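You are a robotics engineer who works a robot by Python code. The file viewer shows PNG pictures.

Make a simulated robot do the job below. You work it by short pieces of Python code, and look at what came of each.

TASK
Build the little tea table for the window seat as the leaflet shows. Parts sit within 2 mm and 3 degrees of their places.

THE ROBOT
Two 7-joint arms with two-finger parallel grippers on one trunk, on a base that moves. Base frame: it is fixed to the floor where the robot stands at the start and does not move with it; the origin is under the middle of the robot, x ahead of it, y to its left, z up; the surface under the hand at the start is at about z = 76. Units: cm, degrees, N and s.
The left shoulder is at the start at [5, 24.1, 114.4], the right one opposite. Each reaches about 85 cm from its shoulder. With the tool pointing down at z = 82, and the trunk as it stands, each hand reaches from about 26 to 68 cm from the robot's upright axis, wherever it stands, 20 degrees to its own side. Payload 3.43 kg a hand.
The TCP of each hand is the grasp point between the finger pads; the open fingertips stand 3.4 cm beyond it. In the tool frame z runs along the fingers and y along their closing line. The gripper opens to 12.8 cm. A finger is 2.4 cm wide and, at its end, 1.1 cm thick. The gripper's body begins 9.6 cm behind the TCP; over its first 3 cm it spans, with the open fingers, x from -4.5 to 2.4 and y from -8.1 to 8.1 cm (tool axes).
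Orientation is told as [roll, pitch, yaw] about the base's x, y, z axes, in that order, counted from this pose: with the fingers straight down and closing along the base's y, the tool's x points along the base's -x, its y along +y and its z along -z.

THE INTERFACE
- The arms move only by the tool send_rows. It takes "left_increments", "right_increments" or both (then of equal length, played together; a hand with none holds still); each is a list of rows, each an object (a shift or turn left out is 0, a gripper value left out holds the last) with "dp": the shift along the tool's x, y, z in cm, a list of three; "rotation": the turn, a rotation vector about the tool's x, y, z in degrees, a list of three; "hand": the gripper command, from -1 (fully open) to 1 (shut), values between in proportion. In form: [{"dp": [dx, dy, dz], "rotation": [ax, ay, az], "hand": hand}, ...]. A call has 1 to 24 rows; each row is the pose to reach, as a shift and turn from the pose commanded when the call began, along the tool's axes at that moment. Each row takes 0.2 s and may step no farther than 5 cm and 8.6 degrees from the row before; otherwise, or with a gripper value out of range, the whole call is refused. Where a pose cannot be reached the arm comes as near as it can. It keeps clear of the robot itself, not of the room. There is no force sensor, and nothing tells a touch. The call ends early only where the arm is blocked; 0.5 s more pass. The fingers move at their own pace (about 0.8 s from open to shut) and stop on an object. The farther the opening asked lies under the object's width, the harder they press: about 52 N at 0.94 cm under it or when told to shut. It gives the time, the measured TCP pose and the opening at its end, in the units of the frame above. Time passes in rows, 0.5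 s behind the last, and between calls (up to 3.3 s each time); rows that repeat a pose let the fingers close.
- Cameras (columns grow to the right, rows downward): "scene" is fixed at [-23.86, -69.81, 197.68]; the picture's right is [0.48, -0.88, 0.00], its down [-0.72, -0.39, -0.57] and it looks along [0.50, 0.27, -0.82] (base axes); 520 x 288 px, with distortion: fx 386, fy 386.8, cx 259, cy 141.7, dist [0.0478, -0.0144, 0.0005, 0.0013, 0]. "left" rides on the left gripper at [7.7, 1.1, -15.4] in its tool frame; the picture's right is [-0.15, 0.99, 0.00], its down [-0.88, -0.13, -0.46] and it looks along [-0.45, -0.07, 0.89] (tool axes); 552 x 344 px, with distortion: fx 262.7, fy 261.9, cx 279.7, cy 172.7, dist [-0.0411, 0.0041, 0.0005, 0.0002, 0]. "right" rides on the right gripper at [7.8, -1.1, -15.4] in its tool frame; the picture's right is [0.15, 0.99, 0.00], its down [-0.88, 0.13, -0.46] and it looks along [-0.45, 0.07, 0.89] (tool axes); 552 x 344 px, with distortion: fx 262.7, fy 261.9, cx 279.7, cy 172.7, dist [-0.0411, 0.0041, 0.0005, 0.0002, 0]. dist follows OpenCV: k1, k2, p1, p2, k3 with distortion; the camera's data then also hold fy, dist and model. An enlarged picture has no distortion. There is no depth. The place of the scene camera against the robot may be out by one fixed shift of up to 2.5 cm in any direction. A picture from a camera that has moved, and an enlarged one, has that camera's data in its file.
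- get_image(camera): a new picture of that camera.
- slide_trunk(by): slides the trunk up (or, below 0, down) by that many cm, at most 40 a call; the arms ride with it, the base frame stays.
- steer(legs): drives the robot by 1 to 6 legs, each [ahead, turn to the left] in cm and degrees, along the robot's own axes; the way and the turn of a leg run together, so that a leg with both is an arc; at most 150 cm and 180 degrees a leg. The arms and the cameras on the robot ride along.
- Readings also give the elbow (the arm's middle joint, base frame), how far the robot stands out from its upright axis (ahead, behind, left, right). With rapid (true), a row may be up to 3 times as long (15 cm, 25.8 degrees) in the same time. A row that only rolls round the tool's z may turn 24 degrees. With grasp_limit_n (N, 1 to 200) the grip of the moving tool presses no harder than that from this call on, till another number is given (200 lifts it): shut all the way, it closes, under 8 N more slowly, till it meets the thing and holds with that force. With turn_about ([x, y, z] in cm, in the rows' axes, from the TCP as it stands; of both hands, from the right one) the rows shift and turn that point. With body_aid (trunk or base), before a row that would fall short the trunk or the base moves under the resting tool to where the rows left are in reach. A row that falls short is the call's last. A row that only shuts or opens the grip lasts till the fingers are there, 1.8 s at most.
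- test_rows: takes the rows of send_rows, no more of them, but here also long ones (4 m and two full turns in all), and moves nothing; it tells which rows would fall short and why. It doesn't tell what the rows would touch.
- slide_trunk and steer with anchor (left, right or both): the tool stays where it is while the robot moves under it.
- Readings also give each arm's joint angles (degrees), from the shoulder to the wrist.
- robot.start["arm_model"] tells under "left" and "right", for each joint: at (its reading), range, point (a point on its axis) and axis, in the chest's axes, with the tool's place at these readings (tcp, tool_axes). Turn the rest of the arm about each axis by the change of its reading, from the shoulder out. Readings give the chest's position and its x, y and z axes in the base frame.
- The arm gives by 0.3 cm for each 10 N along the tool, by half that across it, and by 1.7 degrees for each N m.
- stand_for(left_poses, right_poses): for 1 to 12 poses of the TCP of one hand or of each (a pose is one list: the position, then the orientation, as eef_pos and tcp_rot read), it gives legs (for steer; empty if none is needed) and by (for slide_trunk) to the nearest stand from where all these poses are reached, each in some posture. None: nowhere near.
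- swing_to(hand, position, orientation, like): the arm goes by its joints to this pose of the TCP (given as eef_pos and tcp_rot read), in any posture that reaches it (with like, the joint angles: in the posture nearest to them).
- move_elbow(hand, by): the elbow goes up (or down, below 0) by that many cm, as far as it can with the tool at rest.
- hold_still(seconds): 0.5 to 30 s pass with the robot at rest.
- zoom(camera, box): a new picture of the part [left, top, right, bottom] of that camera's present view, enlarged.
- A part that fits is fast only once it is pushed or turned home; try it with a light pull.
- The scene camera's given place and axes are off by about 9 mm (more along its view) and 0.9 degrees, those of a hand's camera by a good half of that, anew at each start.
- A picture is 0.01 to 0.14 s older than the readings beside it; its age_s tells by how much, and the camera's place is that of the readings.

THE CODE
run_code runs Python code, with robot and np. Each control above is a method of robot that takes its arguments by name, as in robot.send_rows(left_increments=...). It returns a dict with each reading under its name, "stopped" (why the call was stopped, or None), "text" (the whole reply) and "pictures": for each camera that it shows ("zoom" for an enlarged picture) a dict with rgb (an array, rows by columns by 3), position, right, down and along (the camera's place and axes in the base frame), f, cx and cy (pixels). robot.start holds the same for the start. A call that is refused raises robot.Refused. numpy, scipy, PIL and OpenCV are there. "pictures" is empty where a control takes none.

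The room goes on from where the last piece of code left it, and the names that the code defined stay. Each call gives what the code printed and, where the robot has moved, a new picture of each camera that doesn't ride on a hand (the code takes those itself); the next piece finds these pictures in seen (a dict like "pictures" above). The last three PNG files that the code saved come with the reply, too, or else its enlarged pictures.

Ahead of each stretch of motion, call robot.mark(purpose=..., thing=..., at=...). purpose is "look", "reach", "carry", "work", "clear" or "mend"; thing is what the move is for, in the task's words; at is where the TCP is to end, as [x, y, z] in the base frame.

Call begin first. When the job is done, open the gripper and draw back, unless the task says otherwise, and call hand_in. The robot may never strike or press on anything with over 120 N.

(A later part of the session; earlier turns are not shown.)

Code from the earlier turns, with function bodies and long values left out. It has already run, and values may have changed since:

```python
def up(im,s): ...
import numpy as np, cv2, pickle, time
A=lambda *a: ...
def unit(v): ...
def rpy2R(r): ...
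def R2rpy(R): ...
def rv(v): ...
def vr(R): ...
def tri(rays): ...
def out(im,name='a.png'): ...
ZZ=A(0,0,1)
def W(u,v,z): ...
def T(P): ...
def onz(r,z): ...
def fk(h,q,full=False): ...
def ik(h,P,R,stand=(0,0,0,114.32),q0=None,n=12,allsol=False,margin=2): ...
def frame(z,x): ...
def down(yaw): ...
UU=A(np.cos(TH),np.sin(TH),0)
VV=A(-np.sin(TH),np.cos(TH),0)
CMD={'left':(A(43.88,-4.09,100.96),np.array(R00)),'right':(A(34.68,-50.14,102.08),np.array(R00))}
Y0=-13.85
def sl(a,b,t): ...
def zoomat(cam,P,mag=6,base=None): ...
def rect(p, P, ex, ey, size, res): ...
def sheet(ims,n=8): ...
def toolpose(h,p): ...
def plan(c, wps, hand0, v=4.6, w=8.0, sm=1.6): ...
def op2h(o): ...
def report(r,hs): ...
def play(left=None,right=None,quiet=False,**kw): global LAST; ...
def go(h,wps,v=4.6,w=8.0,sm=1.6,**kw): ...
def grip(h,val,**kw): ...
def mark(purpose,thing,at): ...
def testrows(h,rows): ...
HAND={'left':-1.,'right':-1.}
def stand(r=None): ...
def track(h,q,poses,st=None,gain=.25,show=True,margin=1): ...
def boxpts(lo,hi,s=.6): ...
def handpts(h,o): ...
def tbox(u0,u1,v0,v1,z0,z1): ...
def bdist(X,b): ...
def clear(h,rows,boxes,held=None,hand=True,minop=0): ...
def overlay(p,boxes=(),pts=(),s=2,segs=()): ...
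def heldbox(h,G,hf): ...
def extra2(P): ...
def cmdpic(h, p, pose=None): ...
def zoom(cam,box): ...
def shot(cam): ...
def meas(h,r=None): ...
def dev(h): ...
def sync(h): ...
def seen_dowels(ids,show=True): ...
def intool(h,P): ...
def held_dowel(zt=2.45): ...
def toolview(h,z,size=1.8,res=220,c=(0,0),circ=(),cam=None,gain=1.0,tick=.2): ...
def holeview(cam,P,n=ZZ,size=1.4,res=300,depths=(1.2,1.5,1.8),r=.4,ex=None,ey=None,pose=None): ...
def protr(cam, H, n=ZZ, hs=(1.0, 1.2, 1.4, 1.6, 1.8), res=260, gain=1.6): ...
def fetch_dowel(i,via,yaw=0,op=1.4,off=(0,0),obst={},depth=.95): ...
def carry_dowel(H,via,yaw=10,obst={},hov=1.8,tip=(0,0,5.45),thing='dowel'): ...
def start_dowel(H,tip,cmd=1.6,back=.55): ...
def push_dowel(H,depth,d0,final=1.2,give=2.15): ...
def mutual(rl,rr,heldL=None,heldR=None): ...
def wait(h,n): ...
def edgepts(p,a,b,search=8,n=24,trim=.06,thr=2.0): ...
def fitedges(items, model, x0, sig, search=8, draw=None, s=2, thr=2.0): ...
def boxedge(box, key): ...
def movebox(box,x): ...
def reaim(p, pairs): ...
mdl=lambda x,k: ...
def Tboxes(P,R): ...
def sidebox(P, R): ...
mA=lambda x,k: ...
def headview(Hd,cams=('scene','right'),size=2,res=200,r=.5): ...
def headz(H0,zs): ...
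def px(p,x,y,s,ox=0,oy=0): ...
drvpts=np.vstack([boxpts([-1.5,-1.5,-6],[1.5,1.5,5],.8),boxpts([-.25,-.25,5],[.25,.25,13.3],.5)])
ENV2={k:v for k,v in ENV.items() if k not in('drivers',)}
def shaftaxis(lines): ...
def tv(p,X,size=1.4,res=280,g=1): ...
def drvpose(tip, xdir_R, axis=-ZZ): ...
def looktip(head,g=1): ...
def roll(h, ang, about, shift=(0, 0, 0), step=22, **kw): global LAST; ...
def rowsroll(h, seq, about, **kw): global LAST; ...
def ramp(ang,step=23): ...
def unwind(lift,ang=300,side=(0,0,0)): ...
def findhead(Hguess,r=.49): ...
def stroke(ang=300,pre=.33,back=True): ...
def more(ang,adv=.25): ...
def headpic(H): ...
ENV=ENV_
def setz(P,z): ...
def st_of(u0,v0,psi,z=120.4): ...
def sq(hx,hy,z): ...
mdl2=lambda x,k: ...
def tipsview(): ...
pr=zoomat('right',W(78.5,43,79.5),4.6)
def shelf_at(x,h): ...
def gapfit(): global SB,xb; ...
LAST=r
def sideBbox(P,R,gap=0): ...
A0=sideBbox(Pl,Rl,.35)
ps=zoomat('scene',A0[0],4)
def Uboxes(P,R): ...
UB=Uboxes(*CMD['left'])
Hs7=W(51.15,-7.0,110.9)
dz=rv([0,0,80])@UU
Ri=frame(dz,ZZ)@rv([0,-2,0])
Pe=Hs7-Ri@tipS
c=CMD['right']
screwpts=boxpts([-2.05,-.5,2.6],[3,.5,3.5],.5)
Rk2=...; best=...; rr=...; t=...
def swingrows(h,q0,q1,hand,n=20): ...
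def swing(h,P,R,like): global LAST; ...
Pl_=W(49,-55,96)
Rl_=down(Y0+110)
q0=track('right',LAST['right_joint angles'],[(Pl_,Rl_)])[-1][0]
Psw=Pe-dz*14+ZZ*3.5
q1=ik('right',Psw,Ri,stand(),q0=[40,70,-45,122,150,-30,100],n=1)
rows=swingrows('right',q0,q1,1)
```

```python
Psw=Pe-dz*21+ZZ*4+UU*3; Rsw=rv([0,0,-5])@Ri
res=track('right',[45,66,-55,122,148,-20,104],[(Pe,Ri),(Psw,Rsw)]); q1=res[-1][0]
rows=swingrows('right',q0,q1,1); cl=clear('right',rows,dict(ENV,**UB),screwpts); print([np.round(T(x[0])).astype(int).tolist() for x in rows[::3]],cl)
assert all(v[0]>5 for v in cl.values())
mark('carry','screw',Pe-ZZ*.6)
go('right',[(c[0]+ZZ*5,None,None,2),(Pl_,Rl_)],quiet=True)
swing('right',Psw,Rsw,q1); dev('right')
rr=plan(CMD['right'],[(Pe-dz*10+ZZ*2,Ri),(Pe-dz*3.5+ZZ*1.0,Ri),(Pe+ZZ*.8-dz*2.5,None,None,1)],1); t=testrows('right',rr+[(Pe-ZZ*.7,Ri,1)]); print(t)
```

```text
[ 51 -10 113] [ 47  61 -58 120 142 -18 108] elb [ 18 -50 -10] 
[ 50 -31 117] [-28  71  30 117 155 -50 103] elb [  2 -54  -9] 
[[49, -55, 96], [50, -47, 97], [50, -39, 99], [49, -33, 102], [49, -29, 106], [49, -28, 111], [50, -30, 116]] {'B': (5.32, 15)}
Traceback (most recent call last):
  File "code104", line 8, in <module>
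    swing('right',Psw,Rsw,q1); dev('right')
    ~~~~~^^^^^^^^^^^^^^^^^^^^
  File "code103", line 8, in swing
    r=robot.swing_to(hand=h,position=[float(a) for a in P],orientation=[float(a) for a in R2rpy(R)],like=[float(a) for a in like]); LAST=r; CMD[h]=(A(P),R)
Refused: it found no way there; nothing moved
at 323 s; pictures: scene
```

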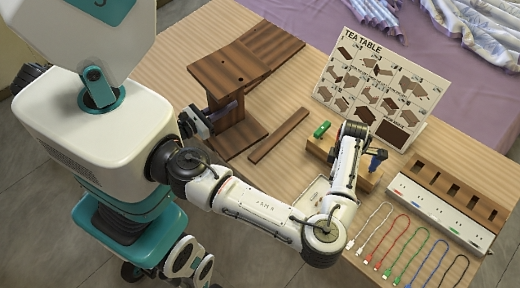

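```python
print(LAST['right_joint angles'],LAST['right_elbow'],R2rpy(Rsw),abs(rpy2R(R2rpy(Rsw))-Rsw).max())
c=CMD['right']; found=[]
for y1 in (60,35,10):
  for (u1,z1) in((50,101),(58,104),(46,108)):
    for ym in(55,80):
        Rk2=down(Y0+y1); Rmid=frame(rv([0,0,ym])@UU,ZZ)
        wr=[(W(u1,-48,z1),sl(Rk2,Rmid,.15)),(W(u1,-36,114),sl(Rk2,Rmid,.6)),(Pe-dz*13+ZZ*3+UU*(u1-50)*.5,sl(Rmid,Ri,.4)),(Pe-dz*3.5+ZZ*1.0,Ri),(Pe+ZZ*.8-dz*2.5,None,None,1)]
        rr=plan(c,wr,1); t=testrows('right',rr+[(Pe-ZZ*.7,Ri,1)]); print(y1,u1,z1,ym,len(rr),t[27:120] or 'OK')
        if 'every' in t: found.append(rr)
```

```text
[82.4, 90.7, -88.1, 105.0, 88.6, -84.1, -85.6] [4.72, -68.9, 122.64] [   0.     88.   -118.85] 5.273559366969494e-16
60 50 101 55 29 : row 5, 6, 7, 8, 9, 10, 11, 12, 13, 14, 15 (row 5: joint 4 at its end (1 is at the shoulder)
60 50 101 80 31 : row 13, 14, 15, 16 (row 13: joint 4 at its end (1 is at the shoulder); short by 1.0 cm and 
60 58 104 55 29 OK
60 58 104 80 31 : row 8, 9, 13, 14, 15, 16 (row 8: joint 5, 6 at its end (1 is at the shoulder); short by 1.6
60 46 108 55 29 : row 4, 5, 6, 7, 8, 9, 10, 11, 12, 13, 14, 15 (row 4: joint 4 at its end (1 is at the should
60 46 108 80 31 : row 13, 14, 15, 16 (row 13: joint 4 at its end (1 is at the shoulder); short by 1.0 cm and 
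35 50 101 55 33 : row 13, 14, 15, 16, 17 (row 13: joint 4 at its end (1 is at the shoulder); short by 1.1 cm 
35 50 101 80 32 : row 13, 14, 15, 16, 17 (row 13: joint 4 at its end (1 is at the shoulder); short by 1.2 cm 
35 58 104 55 33 : row 13, 14, 15, 16, 17 (row 13: joint 7 at its end (1 is at the shoulder); short by 0.5 cm 
35 58 104 80 32 : row 13, 14, 15, 16, 17 (row 13: joint 3, 7 at its end (1 is at the shoulder); short by 0.5 
35 46 108 55 34 : row 13, 14, 15, 16, 17, 18 (row 13: joint 4 at its end (1 is at the shoulder); short by 1.3
35 46 108 80 32 : row 13, 14, 15, 16, 17 (row 13: joint 4 at its end (1 is at the shoulder); short by 1.2 cm 
10 50 101 55 34 : row 13 (row 13: joint 4 at its end (1 is at the shoulder); short by 1.2 cm and 102.0 degree
10 50 101 80 33 : row 13, 14, 15, 16, 17 (row 13: joint 7 at its end (1 is at the shoulder); short by 0.7 cm 
10 58 104 55 34 : row 13, 14, 15, 16, 17, 18 (row 13: joint 7 at its end (1 is at the shoulder); short by 0.7
10 58 104 80 33 : row 13, 14, 15, 16, 17 (row 13: joint 7 at its end (1 is at the shoulder); short by 0.8 cm 
10 46 108 55 34 : row 13, 14, 15, 16, 17, 18 (row 13: joint 4 at its end (1 is at the shoulder); short by 1.4
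10 46 108 80 33 : row 13, 14, 15, 16, 17 (row 13: joint 4 at its end (1 is at the shoulder); short by 1.5 cm
at 323 s; pictures: scene
```

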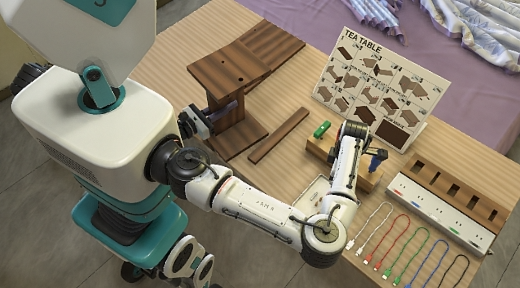

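```python
rr=found[0]; cl=clear('right',rr,dict(ENV,**UB),screwpts); print(cl)
assert cl.get('drivers',(9,))[0]>2
play(right=rr[:15],quiet=False); t=testrows('right',rr[15:]+[(Pe-ZZ*.7,Ri,1)]); print(t); assert 'every' in t
play(right=rr[15:]); dev('right')
A0=sideBbox(*CMD['left']); A0=(setz(A0[0],110.0),A0[1],A0[2])
ps=zoomat('scene',A0[0],4); pr=zoomat('right',Hs7,2)
out(sheet([overlay(ps,[A0],s=1.6),overlay(pr,[A0],s=1.6)],2))
```

```text
{'drivers': (6.72, 4), 'sh': (3.07, 28), 'B': (0.97, 28)}
right T [ 57.97 -36.52 113.81] err(uvz) [ 0.03 -0.21  0.17] rot [ 0.3 -0.2  0.1] open 0.53 q [81, 92, -82, 143, 26, -55, -60]
every row is in reach
right T [ 49.97 -12.7  114.14] err(uvz) [-0.16 -0.12  0.28] rot [ 0.3 -0.   0.1] open 0.53 q [94, 69, -112, 122, -148, -22, 47]
right dev [-0.15  0.04  0.23] [0.26 0.03 0.23]
at 330 s; pictures: scene, a.png
```

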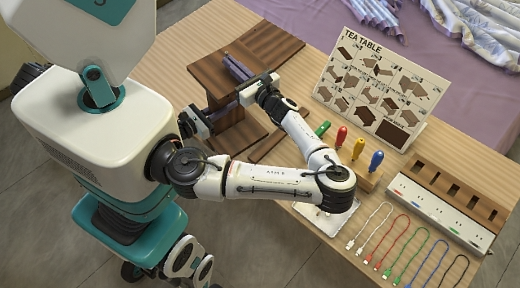

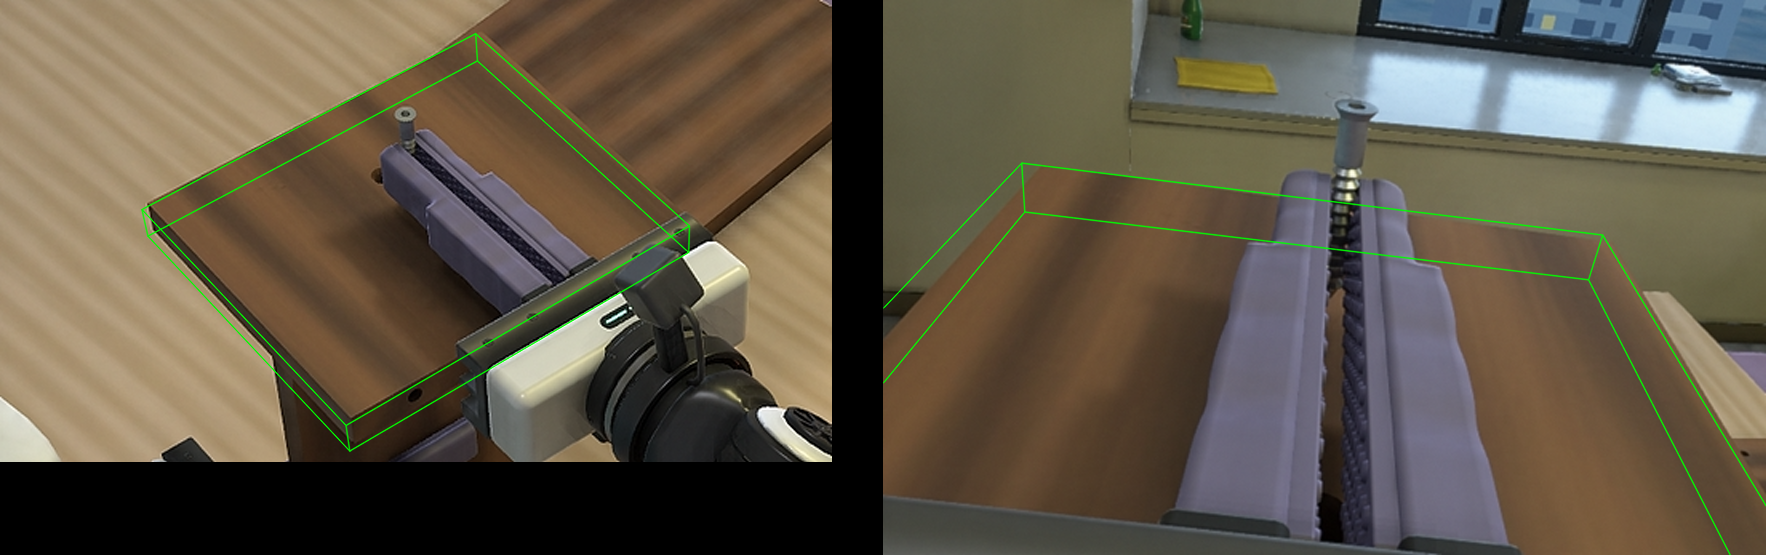

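```python
def nofit(box,x,z=None):
    return movebox(box,x)
mA=lambda x,k: boxedge(movebox(A0,x),k)
print(T(A0[1][:,0]),T(A0[1][:,1]))
xs=fitedges([(ps,['x-+','y++','y+-',('y-+',0,.75),('x++',.72,1),('x+-',.72,1)])],lambda x,k:boxedge(movebox(A0,np.r_[x[:2],0,x[3:]]),k),np.zeros(6),[.3,.3,.02,.3,.3,.5],search=7,draw='b.png',s=1.3); xs[2]=0
pr=zoomat('right',Hs7,1.6)
xr=fitedges([(pr,[('x-+',0,.25),('x-+',.62,1),('y++',0,.6),('y-+',0,.55)])],mA,xs,[.3,.3,.3,.15,.15,.3],search=9,draw='c.png',s=1.3)
As=movebox(A0,xs); Ar=movebox(A0,xr); Hsc=As[0]+As[1]@A(0,-3.2,.9); Hrr=Ar[0]+Ar[1]@A(0,-3.2,.9); print(T(Hsc),T(Hrr))
P,R=CMD['right']; Hd=P+R@A(2.95,0,3.07); print(T(Hd)); out(headview(Hd))
```

```text
[-0.985  0.174 -0.012] [-0.174 -0.985  0.   ]
fit [ 0.395  0.045  0.    -0.068  0.548 -0.159] +- [0.01  0.015 0.02  0.102 0.104 0.095] med 0.01 n []
fit [ 0.534  0.286 -0.228 -0.09   0.642 -0.19 ] +- [0.025 0.046 0.015 0.135 0.112 0.181] med 0.02 n []
[ 51.165  -6.911 110.891] [ 51.308  -6.671 110.661]
[ 50.687  -9.452 116.703]
at 330 s; pictures: b.png, c.png, a.png
```

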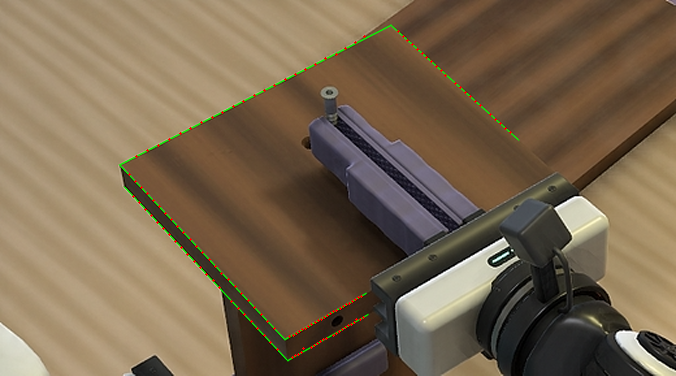

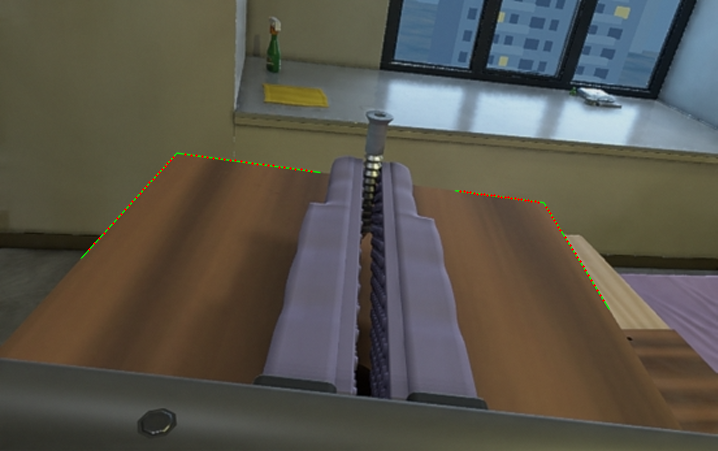

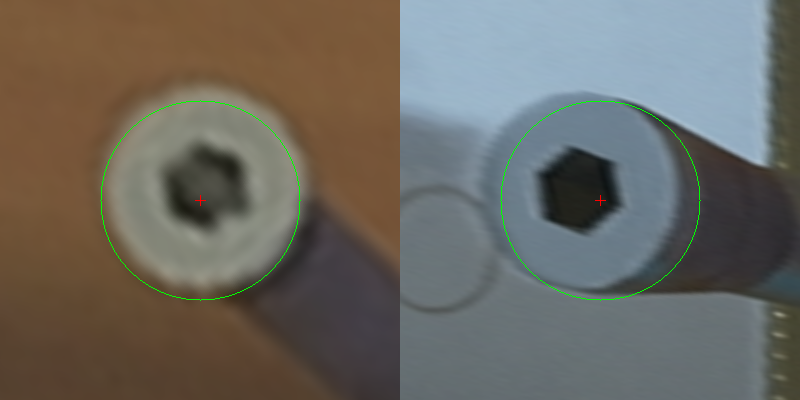

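```python
tipS=A(-2.03,.03,3.24); Pe=Hrr-Ri@tipS; print(clear('right',[(Pe-ZZ*.65,Ri,1)],{'B':(Ar[0]-ZZ*1,Ar[1],Ar[2])}))
go('right',[(Pe+ZZ*.9-dz*.6,None,None,1.2),(Pe+ZZ*.45,None,None,.5)],sm=1); d0=dev('right')
out(headview(Hsc+ZZ*5.45,['scene']))
```

```text
{'B': (1.04, 0)}
right T [ 50.68  -9.98 113.47] err(uvz) [-0.05 -0.19  0.22] rot [ 0.2 -0.   0.3] open 0.53 q [89, 63, -107, 120, -143, -18, 42]
right dev [-0.07 -0.08  0.12] [0.18 0.05 0.26]
at 332 s; pictures: scene, a.png
```

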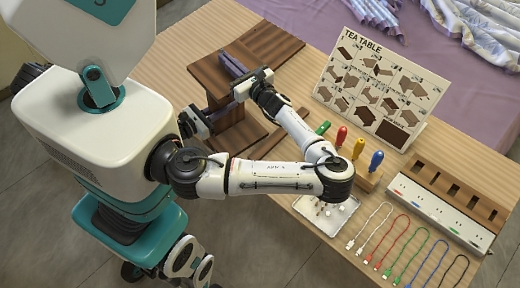

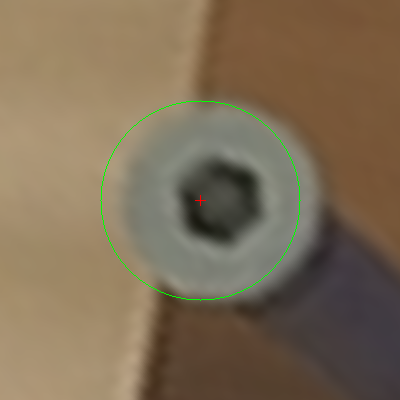

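```python
go('right',[(Pe+W(-.02,.07,.1),None,None,.3),(Pe+W(-.02,.07,-.72),None,None,.35)],sm=.8); d=dev('right'); print(d-d0)
P,R=CMD['right']; out(np.hstack([headview(Hsc+ZZ*4.3,['scene']),headview(P+R@A(2.975,0,3.07),['right'])]))
```

```text
right T [ 50.64  -9.92 112.19] err(uvz) [-0.07 -0.2   0.11] rot [ 0.4 -0.1  0.4] open 0.53 q [86, 63, -106, 119, -143, -19, 39]
right dev [-0.1  -0.17  0.07] [ 0.36 -0.07  0.33]
[-0.037 -0.091 -0.049]
at 333 s; pictures: scene, a.png
```

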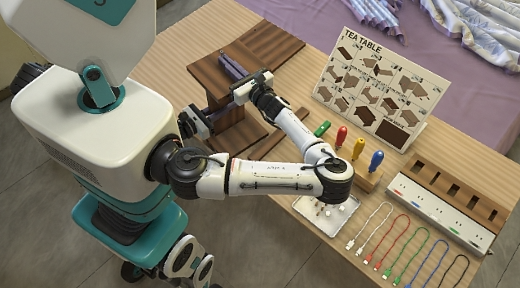

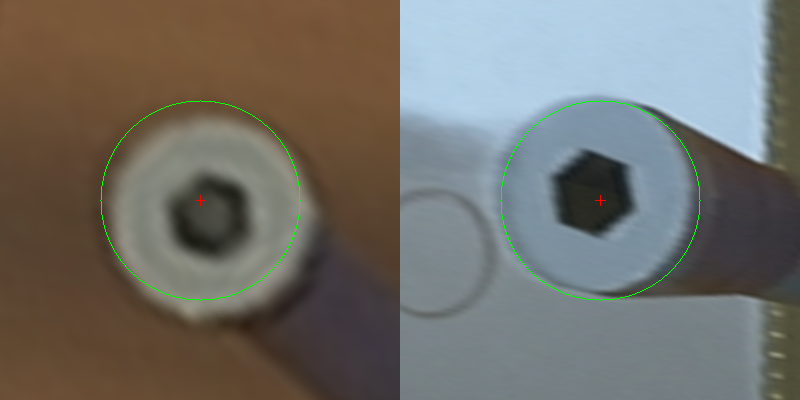

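```python
mark('clear','screw',CMD['right'][0]-dz*5)
grip('right',op2h(1.7))
out(np.hstack([headview(Hrr+W(0,0,z),['right'],res=150) for z in(2.9,3.0,3.1)]+[headview(Hsc+ZZ*3,['scene'],res=150)]))
c=CMD['right']; Bt0=W(66.8,-58.4,95.8); found=[]
for y1,u1,ym in[(60,58,55),(30,58,55),(60,56,70),(80,58,55)]:
    Rk2=down(Y0+y1); Rmid=frame(rv([0,0,ym])@UU,ZZ)
    wr=[(c[0]-dz*4+ZZ*1,None,None,2),(Pe-dz*13+ZZ*3+UU*(u1-50)*.5,sl(Rmid,Ri,.4),op2h(3)),(W(u1,-36,114),sl(Rk2,Rmid,.6),op2h(4.6)),(W(u1+4,-50,108),sl(Rk2,Rmid,.15)),(Bt0+ZZ*8,down(Y0+15)),(Bt0+ZZ*6.2,down(Y0+10),None,2)]
    rr=plan(c,wr,HAND['right']); t=testrows('right',rr); print(y1,u1,ym,len(rr),t[27:120] or 'OK',clear('right',rr[2:],dict(ENV,**UB)))
    if 'every' in t: found.append(rr)
```

```text
right T [ 50.73  -9.86 112.16] err(uvz) [ 0.02 -0.15  0.08] rot [ 0.4 -0.1  0.3] open 1.73 q [86, 63, -106, 119, -143, -19, 39]
60 58 55 35 : row 14, 15, 16, 17, 18 (row 14: joint 6 at its end (1 is at the shoulder); short by 1.4 cm  {'drivers': (2.47, 32), 'sh': (4.47, 0), 'B': (1.31, 0)}
30 58 55 26 : row 4, 5, 6, 7, 8, 9, 10, 11, 12, 13 (row 4: joint 3, 5 at its end (1 is at the shoulder);  {'drivers': (2.47, 23), 'sh': (4.36, 0), 'B': (1.27, 0)}
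60 56 70 29 : row 4, 5, 6, 7, 8, 9, 10, 11, 12, 13, 14, 15 (row 4: joint 3, 5 at its end (1 is at the sho {'drivers': (2.47, 26), 'sh': (4.54, 0), 'B': (1.31, 0)}
80 58 55 35 : row 14, 15, 16, 17, 18 (row 14: the arm is stretched; short by 1.0 cm and 176.0 degrees; an {'drivers': (2.47, 32), 'sh': (4.63, 0), 'B': (1.36, 0)}
at 334 s; pictures: scene, a.png
```

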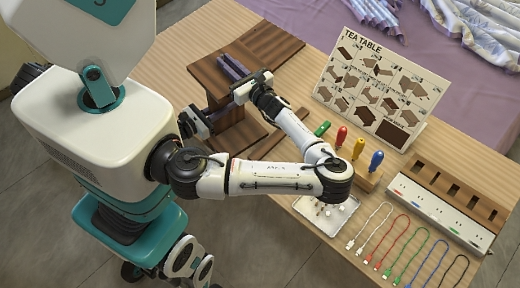

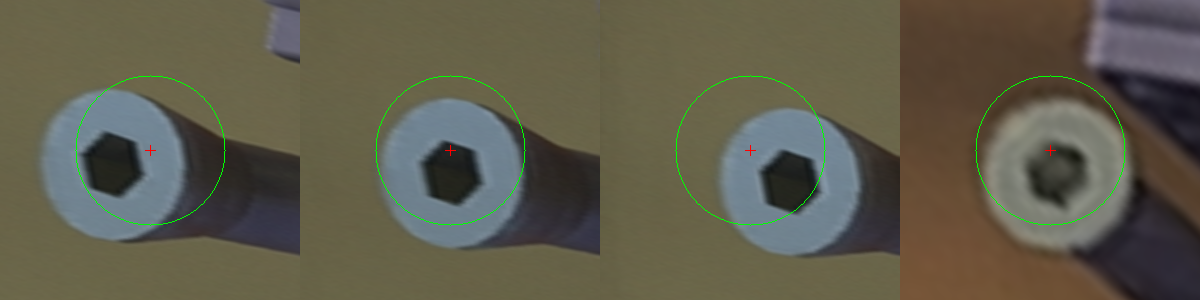

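```python
found=[]
for y1,u1,z1,ym,yf in[(60,58,114,55,10),(60,58,111,55,10),(75,56,111,60,60),(45,58,110,55,10),(75,58,110,70,70),(60,60,110,55,-50),(80,58,114,55,70),(60,58,114,55,70)]:
    Rk2=down(Y0+y1); Rmid=frame(rv([0,0,ym])@UU,ZZ)
    wr=[(c[0]-dz*4+ZZ*1,None,None,2),(Pe-dz*13+ZZ*3+UU*(u1-50)*.5,sl(Rmid,Ri,.4),op2h(3)),(W(u1,-36,z1),sl(Rk2,Rmid,.6),op2h(4.6)),(W(u1,-48,104),sl(Rk2,Rmid,.15)),(W(63,-56,103),down(Y0+(yf+y1)/2)),(Bt0+ZZ*6.2,down(Y0+yf),None,2)]
    rr=plan(c,wr,HAND['right']); t=testrows('right',rr); print(y1,u1,z1,ym,yf,len(rr),t[27:150] or 'OK',clear('right',rr[2:],ENV))
    if 'every' in t: found.append(rr)
```

```text
60 58 114 55 10 35 : row 14, 15, 16, 17, 18 (row 14: joint 6 at its end (1 is at the shoulder); short by 1.6 cm and 158.0 degrees; another pos {'drivers': (2.47, 32)}
60 58 111 55 10 35 : row 14, 15, 16, 17, 18 (row 14: joint 6 at its end (1 is at the shoulder); short by 1.6 cm and 158.0 degrees; another pos {'drivers': (2.47, 32)}
75 56 111 60 60 31 : row 14 (row 14: joint 1, 3 at its end (1 is at the shoulder); short by 3.5 cm and 222.0 degrees; another posture of the a {'drivers': (2.47, 28)}
45 58 110 55 10 28 : row 4, 5, 6, 7, 8, 9, 10, 11, 12, 13, 14 (row 4: joint 3, 5 at its end (1 is at the shoulder); short by 2.8 cm and 11.0 d {'drivers': (2.47, 25)}
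75 58 110 70 70 31 : row 14 (row 14: the arm is stretched; short by 2.8 cm and 183.0 degrees; another posture of the arm reaches the last pose {'drivers': (2.47, 28)}
60 60 110 55 -50 42 : row 14, 15, 16, 17 (row 14: joint 6 at its end (1 is at the shoulder); short by 1.0 cm and 156.0 degrees; another posture {'drivers': (2.47, 39)}
80 58 114 55 70 30 : row 14 (row 14: the arm is stretched; short by 2.6 cm and 191.0 degrees; another posture of the arm reaches the last pose {'drivers': (2.47, 27)}
60 58 114 55 70 31 : row 14, 15, 16 (row 14: the arm is stretched; short by 3.2 cm and 177.0 degrees; another posture of the arm reaches the l {'drivers': (2.47, 28)}
at 334 s; pictures: scene
```

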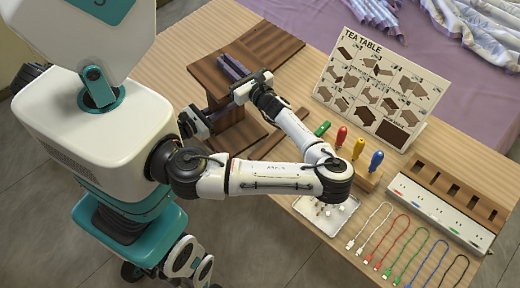

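```python
lib11=r'''
def incs(c,poses):
    p0,R0_=c; rows=[]; prev=np.zeros(3)
    for P in poses:
        w=vr(R0_.T@P[1]); n=np.linalg.norm(w)
        if n>1e-6:
            alt=w*(n-360)/n
            if np.linalg.norm(alt-prev)<np.linalg.norm(w-prev): w=alt
        prev=w; r={'dp':[float(a) for a in R0_.T@(A(P[0])-p0)],'rotation':[float(a) for a in w]}
        if len(P)>2 and P[2] is not None: r['hand']=float(P[2])
        rows.append(r)
    return rows
'''
open('lib11.py','w').write(lib11); exec(lib11)
found=[]
for y1,u1,z1,ym,yf in[(60,58,114,55,10),(75,56,111,60,30),(75,58,110,70,70),(60,58,111,55,30)]:
    Rk2=down(Y0+y1); Rmid=frame(rv([0,0,ym])@UU,ZZ)
    wr=[(c[0]-dz*4+ZZ*1,None,None,2),(Pe-dz*13+ZZ*3+UU*(u1-50)*.5,sl(Rmid,Ri,.4),op2h(3)),(W(u1,-36,z1),sl(Rk2,Rmid,.6),op2h(4.6)),(W(u1,-48,105),sl(Rk2,Rmid,.15)),(W(63,-56,103.5),down(Y0+(yf+y1)/2)),(Bt0+ZZ*6.2,down(Y0+yf),None,2)]
    rr=plan(c,wr,HAND['right']); t=testrows('right',rr); print(y1,u1,z1,ym,yf,len(rr),t[27:150] or 'OK',clear('right',rr[2:],ENV))
    if 'every' in t: found.append(rr)
```

```text
60 58 114 55 10 35 OK {'drivers': (2.47, 32)}
75 56 111 60 30 33 OK {'drivers': (2.47, 30)}
75 58 110 70 70 31 OK {'drivers': (2.47, 28)}
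60 58 111 55 30 33 OK {'drivers': (2.47, 30)}
at 334 s; pictures: scene
```

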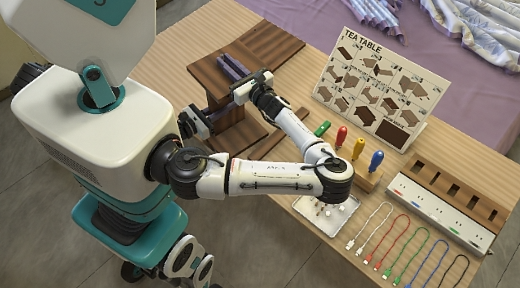

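```python
pS=zoomat('scene',W(66.5,-58.5,92),6)
rr=found[3]; mark('reach','hex screwdriver',Bt0-ZZ*6); play(right=rr); dev('right')
pS_=zoomat('scene',W(66.5,-58.5,92),6); pR=zoomat('right',W(66.6,-58.4,90),3.2)
out(sheet([up(pS['rgb'],1.7),up(pR['rgb'],1.7)],2))
ims=[]
for z in(85.5,95.7):
    X=W(66.7,-58.6,z); im,f=rect(pR,X,-VV,-UU,5,80); cv2.drawMarker(im,(200,200),(255,0,0),0,14); ims.append(im)
out(np.hstack(ims),'b.png')
```

```text
right T [ 66.75 -58.18 102.03] err(uvz) [-0.05  0.22  0.03] rot [ 0.1 -0.  -0. ] open 4.61 q [91, 56, -86, 46, 88, -94, -30]
right dev [ 0.02  0.24 -0.02] [ 0.18  0.04 -0.1 ]
at 342 s; pictures: scene, a.png, b.png
```

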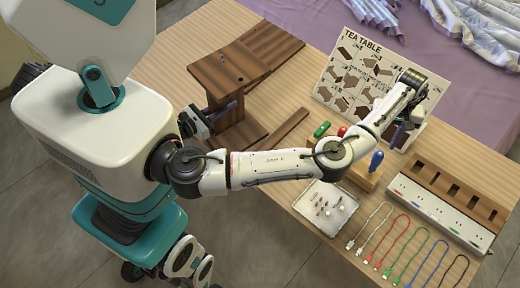

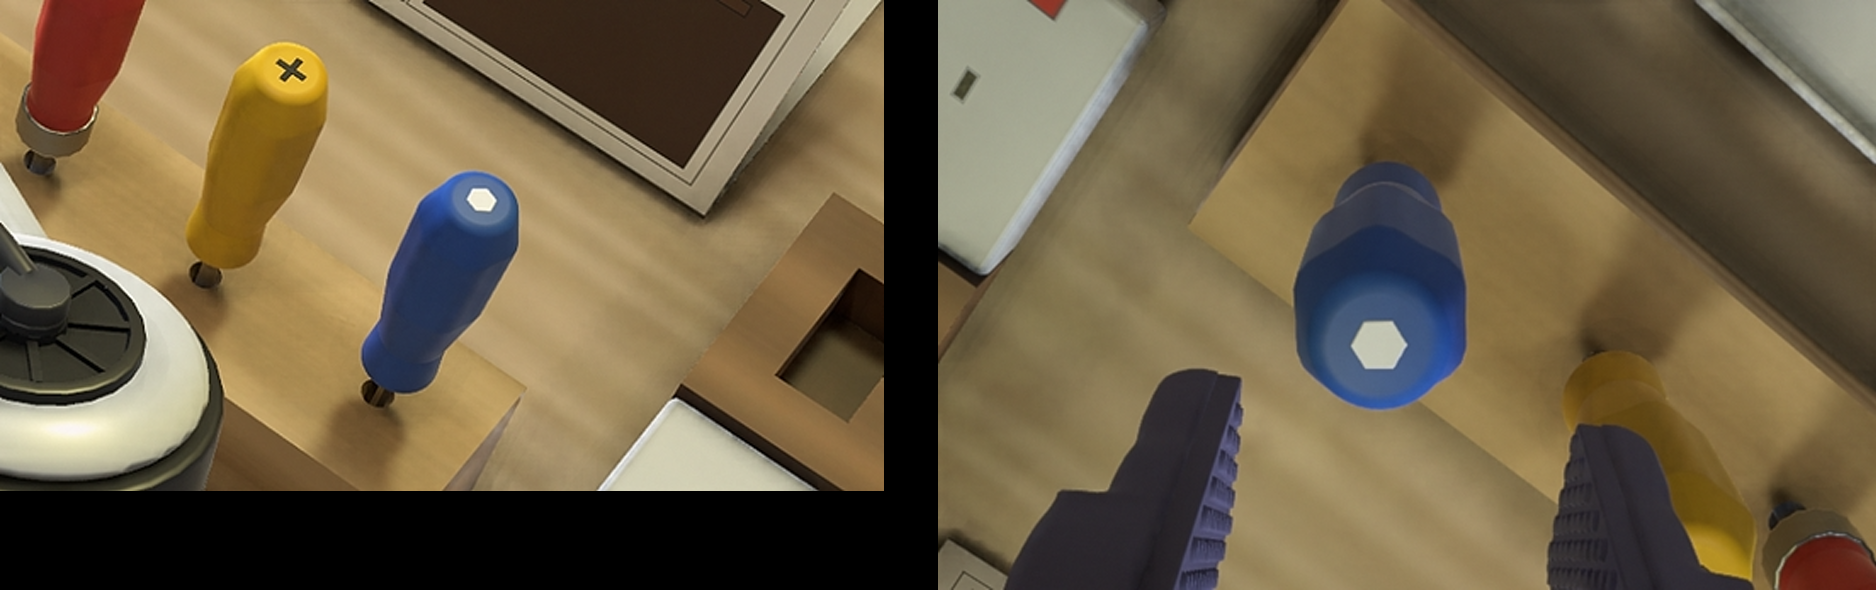

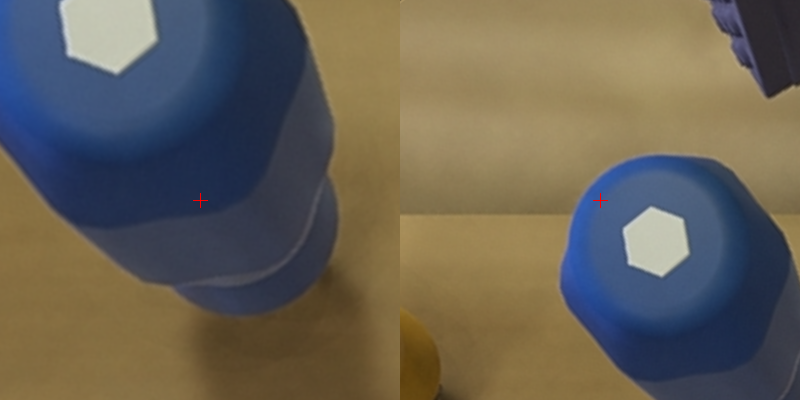

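```python
Bt=W(66.18,-59.3,95.68); axb=unit(Bt-W(66.52,-59.07,82.75)); Rb_=frame(-axb,down(Y0+37)[:,0]); Pb=Bt-axb*6
go('right',[(Bt+axb*4.2,Rb_,op2h(4.4),1.5),(Pb,None,None,2)],quiet=True); grip('right',1); dev('right')
c=CMD['right']; Hs7=Hsc.copy(); Phov=Hs7+ZZ*(3+1.6+13.15)
wr=[(Pb+axb*12,None,None,2.5),(W(62,-49,113),down(Y0+60)),(W(54,-27,127.5),down(Y0+115)),(Phov+ZZ*.5,down(Y0+175)),(Phov,down(Y0+185),None,1.5)]
rr=plan(c,wr,1); t=testrows('right',rr); print(len(rr),clear('right',rr[3:],dict(ENV2,**UB),drvpts),t); assert 'every' in t
mark('carry','hex screwdriver',Phov-ZZ*2); r=play(right=rr); dev('right'); print([l for l in r['text'].split('\n') if 'allow' in l])
pR=zoomat('right',Hs7+ZZ*4); pS=zoomat('scene',Hs7+ZZ*5)
out(sheet([up(pR['rgb'],1.7),up(pS['rgb'],1.7)],2))
```

```text
right T [ 66.33 -59.14  89.74] err(uvz) [-0.01  0.05  0.06] rot [0.3 0.1 0.4] open 2.69 q [78, 56, -89, 44, 93, -78, -40]
right dev [0.04 0.03 0.05] [0.25 0.05 0.2 ]
26 {'rack': (1.35, 0), 'drivers2': (0.63, 4), 'sh': (6.42, 22), 'B': (4.03, 15)} every row is in reach
right T [ 51.13  -6.97 128.82] err(uvz) [-0.04 -0.06  0.18] rot [ 0.  -0.1  0.1] open 2.68 q [127, 6, -94, 58, 123, -108, -118]
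right dev [-0.07  0.04  0.17] [ 0.08 -0.09  0.05]
["right joints allow a turn about the tool's z of: [310.0, -50.0]"]
at 352 s; pictures: scene, a.png
```

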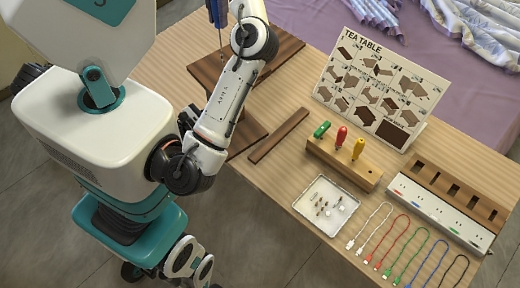

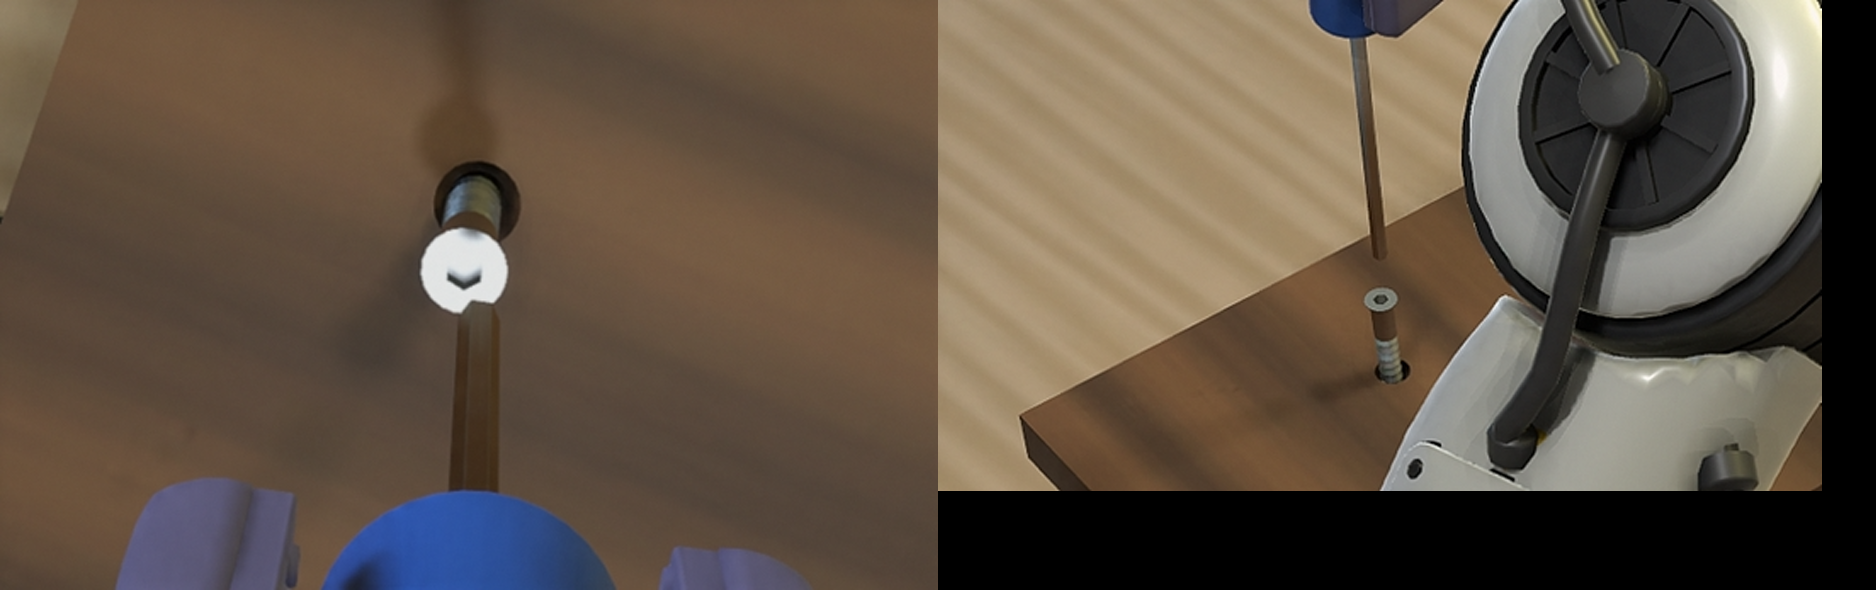

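```python
zs=110.75
Hh=onz(px(pR,477.5,203,1.7),zs); pS2=reaim(pS,[(Hh,px(pS,1392.5,371,1.7,938)[1])])
Hd,e=tri([px(pR,464,270.5,1.7),px(pS2,1381,300,1.7,938)]); print('hole',T(Hh),'head',T(Hd),e)
Tp,e=tri([px(pR,478,318,1.7),px(pS2,1379.5,255,1.7,938)]); print('tip',T(Tp),e,intool('right',Tp))
ax=shaftaxis([(px(pR,478,318,1.7),px(pR,474,485,1.7)),(px(pS2,1379.5,255,1.7,938),px(pS2,1357.5,42,1.7,938))]); ax*=np.sign(-ax[2]); print('axis in tool',CMD['right'][1].T@ax)
out(np.hstack([tv(pR,Hd,g=3),tv(pS2,Hd),tv(pR,Tp,g=.6),tv(pS2,Tp,g=.7)]))
```

```text
hole [ 51.212  -6.974 110.75 ] head [ 51.112  -6.861 113.641] [0.01382057501828956, 0.013820575018285673]
tip [ 51.115  -7.017 115.504] [0.003320056945140352, 0.0033200569451334806] [-0.06   0.1   13.137]
axis in tool [0.002 0.003 1.   ]
at 352 s; pictures: a.png
```

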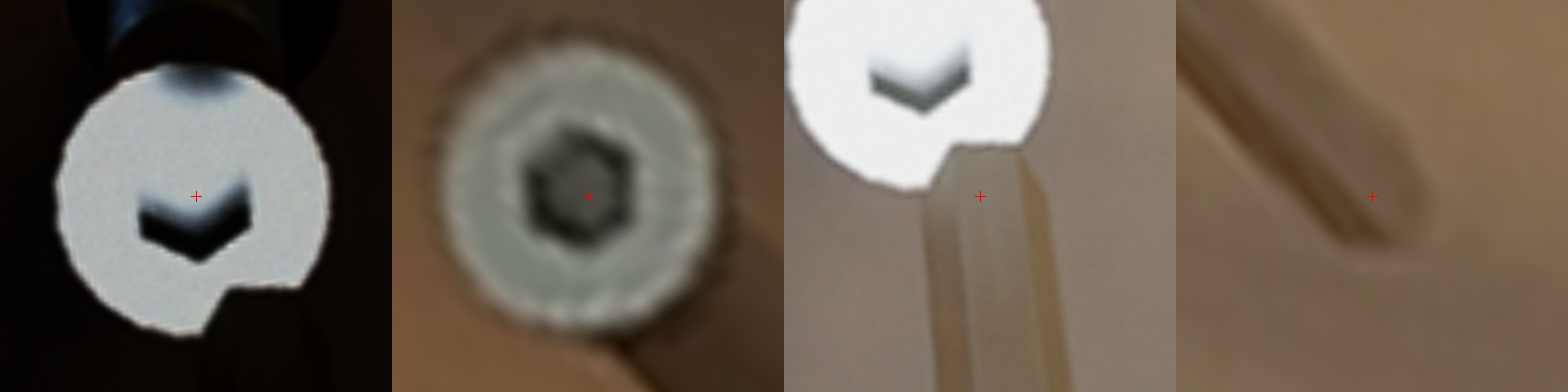

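```python
TIP=A(-.08,.115,13.14); AX=unit([.002,.003,1])
P,R=drvpose(Hd+ZZ*.3,CMD['right'][1]@rv([0,0,-34]))
mark('work','screw',P-ZZ*3.4)
go('right',[(P+ZZ*.4,R,None,1),(P,None,None,.5)],sm=1,w=8); dev('right')
SC=dict(z0=126.62,h0=113.64,head=113.64,adv=.235,H=Hd.copy(),log=[],surf=110.72)
a=looktip(Hd)
for i in range(2): stroke()
Hg=SC['H'].copy(); Hg[2]=SC['head']; out(np.hstack([a,looktip(Hg)]))
```

```text
right T [ 51.15  -7.   127.16] err(uvz) [ 0.01 -0.26  0.08] rot [ 0.1 -0.1  0.1] open 2.68 q [123, 7, -90, 62, 118, -109, -150]
right dev [-0.04 -0.19  0.03] [ 0.05 -0.06  0.07]
lat [-0.11  0.07] head 113.37 above 2.65 sank 0.27 give 0.41 twist -0.5 open 2.68 q7 139.7
lat [ 0.11 -0.13] head 113.21 above 2.49 sank 0.18 give 0.51 twist -0.9 open 2.68 q7 139.6
at 370 s; pictures: scene, a.png
```

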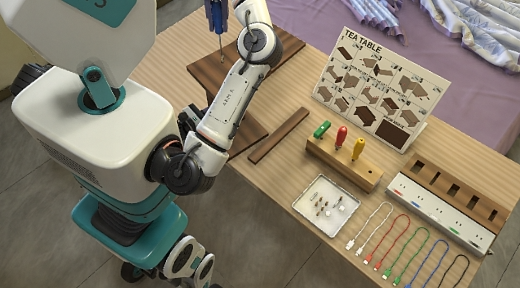

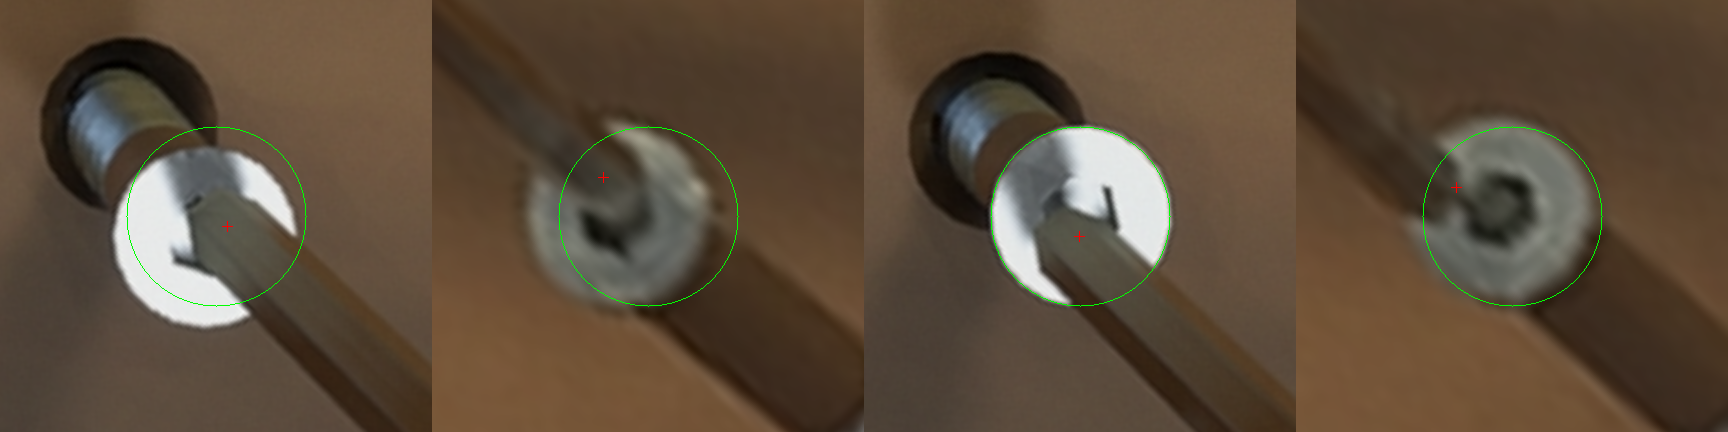

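```python
for i in range(9):
    stroke()
    if abs(SC['tw'])>2.5 or LAST['right_opening']>2.76 or SC['head']-SC['surf']<.42: break
Hg=SC['H'].copy(); Hg[2]=SC['head']; out(looktip(Hg)); dev('left')
```

```text
lat [ 0.06 -0.06] head 112.97 above 2.25 sank 0.21 give 0.47 twist -0.8 open 2.68 q7 140.4
lat [0.05 0.01] head 112.72 above 2.0 sank 0.25 give 0.44 twist -0.6 open 2.68 q7 140.4
lat [0.07 0.06] head 112.48 above 1.76 sank 0.24 give 0.45 twist -0.8 open 2.68 q7 140.8
lat [-0.02  0.02] head 112.16 above 1.44 sank 0.33 give 0.36 twist -0.8 open 2.68 q7 140.7
lat [-0.01 -0.09] head 111.99 above 1.27 sank 0.2 give 0.48 twist -1.4 open 2.68 q7 141.1
lat [0.02 0.07] head 111.74 above 1.02 sank 0.23 give 0.45 twist -1.7 open 2.68 q7 140.7
lat [ 0.03 -0.03] head 111.55 above 0.83 sank 0.2 give 0.49 twist -1.6 open 2.68 q7 141.2
lat [-0.06 -0.02] head 111.32 above 0.6 sank 0.21 give 0.48 twist -2.0 open 2.68 q7 140.2
lat [0.07 0.08] head 111.19 above 0.47 sank 0.12 give 0.56 twist -1.9 open 2.68 q7 141.2
left dev [-0.05  0.    0.43] [-0.2  -1.09 -0.12]
at 446 s; pictures: scene, a.png
```

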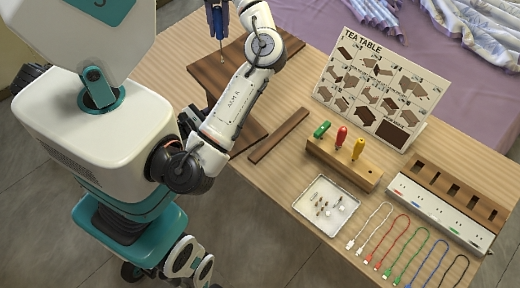

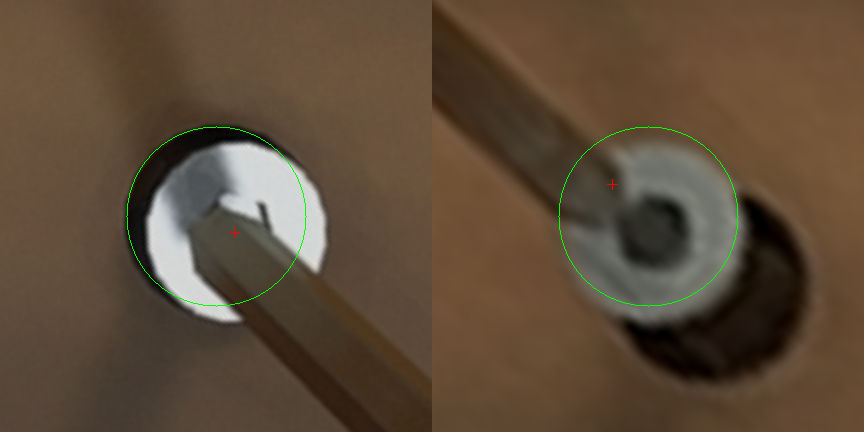

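```python
SC['head']=111.14
stroke(); Hg=SC['H'].copy(); Hg[2]=SC['head']; a=looktip(Hg); out(a,'b.png')
stroke(140,back=False)
Hg=SC['H'].copy(); Hg[2]=110.75; ims=[headpic(Hg)]
for i in range(6):
    if abs(SC['tw'])>2.35 or LAST['right_opening']>2.72: break
    SC['tw']=more(22); ims.append(headpic(Hg))
out(sheet(ims[-4:],2))
```

```text
lat [-0.06 -0.07] head 111.01 above 0.29 sank 0.13 give 0.56 twist -2.1 open 2.68 q7 139.9
lat [-0.05 -0.06] head 110.92 above 0.2 sank 0.05 give 0.51 twist -2.3 open 2.68 q7 -14.7
z 0.23 twist -2.0 open 2.68 q7 5.5 left yaw -1.18 lopen 1.77
z 0.19 twist -1.9 open 2.68 q7 26.1 left yaw -1.28 lopen 1.77
z 0.1 twist -2.3 open 2.68 q7 48.0 left yaw -1.46 lopen 1.77
z 0.15 twist -3.1 open 2.71 q7 69.3 left yaw -1.59 lopen 1.77
at 462 s; pictures: scene, b.png, a.png
```

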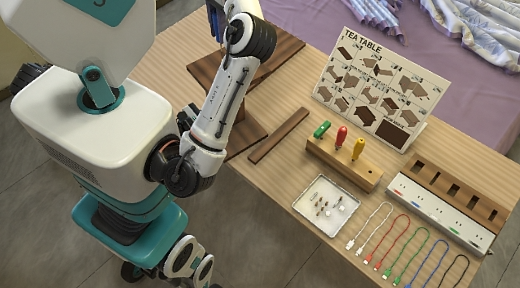

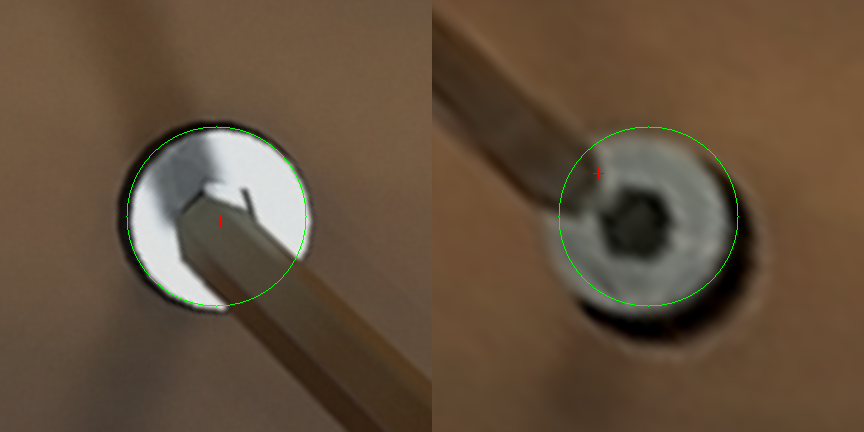

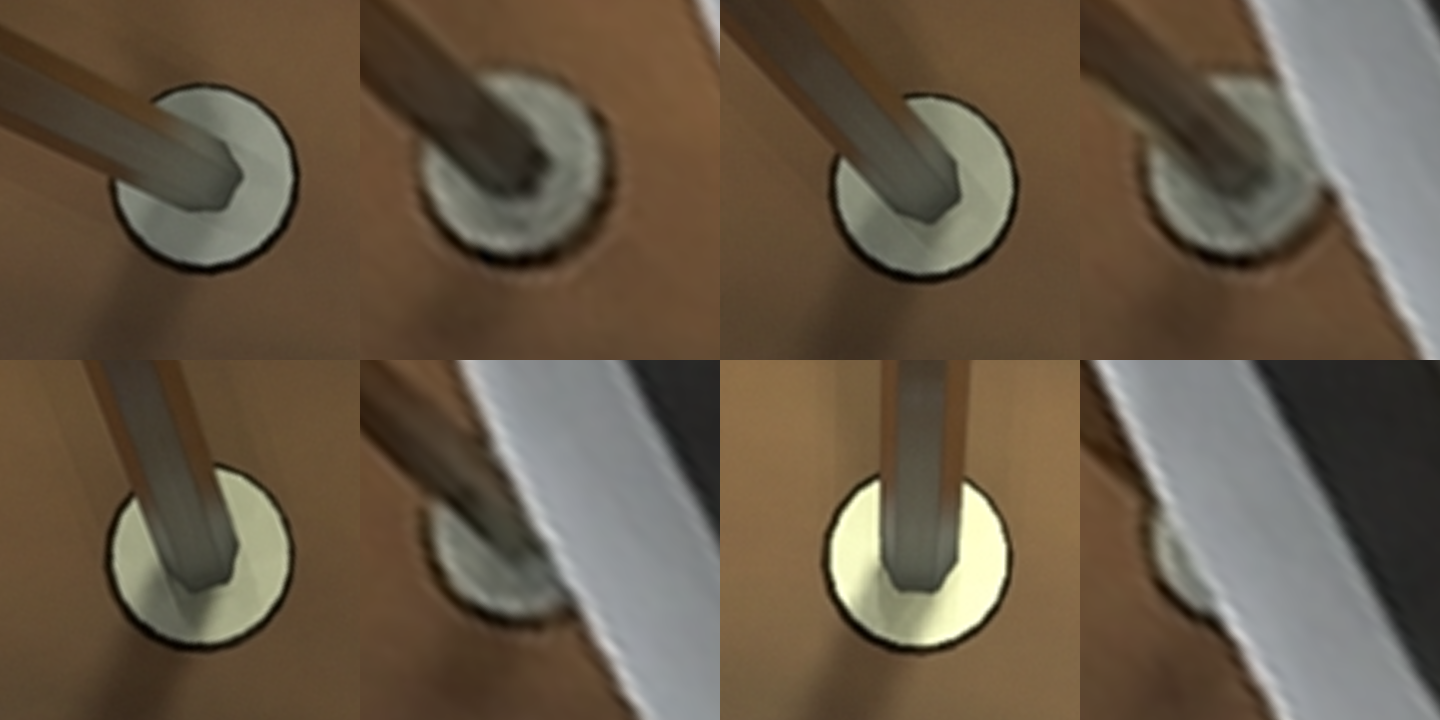

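```python
a=headpic(Hg)[:,:360]; more(10); out(np.hstack([a,headpic(Hg)[:,:360]]))
```

```text
z 0.15 twist -3.3 open 2.85 q7 78.2 left yaw -1.97 lopen 1.77
at 463 s; pictures: scene, a.png
```

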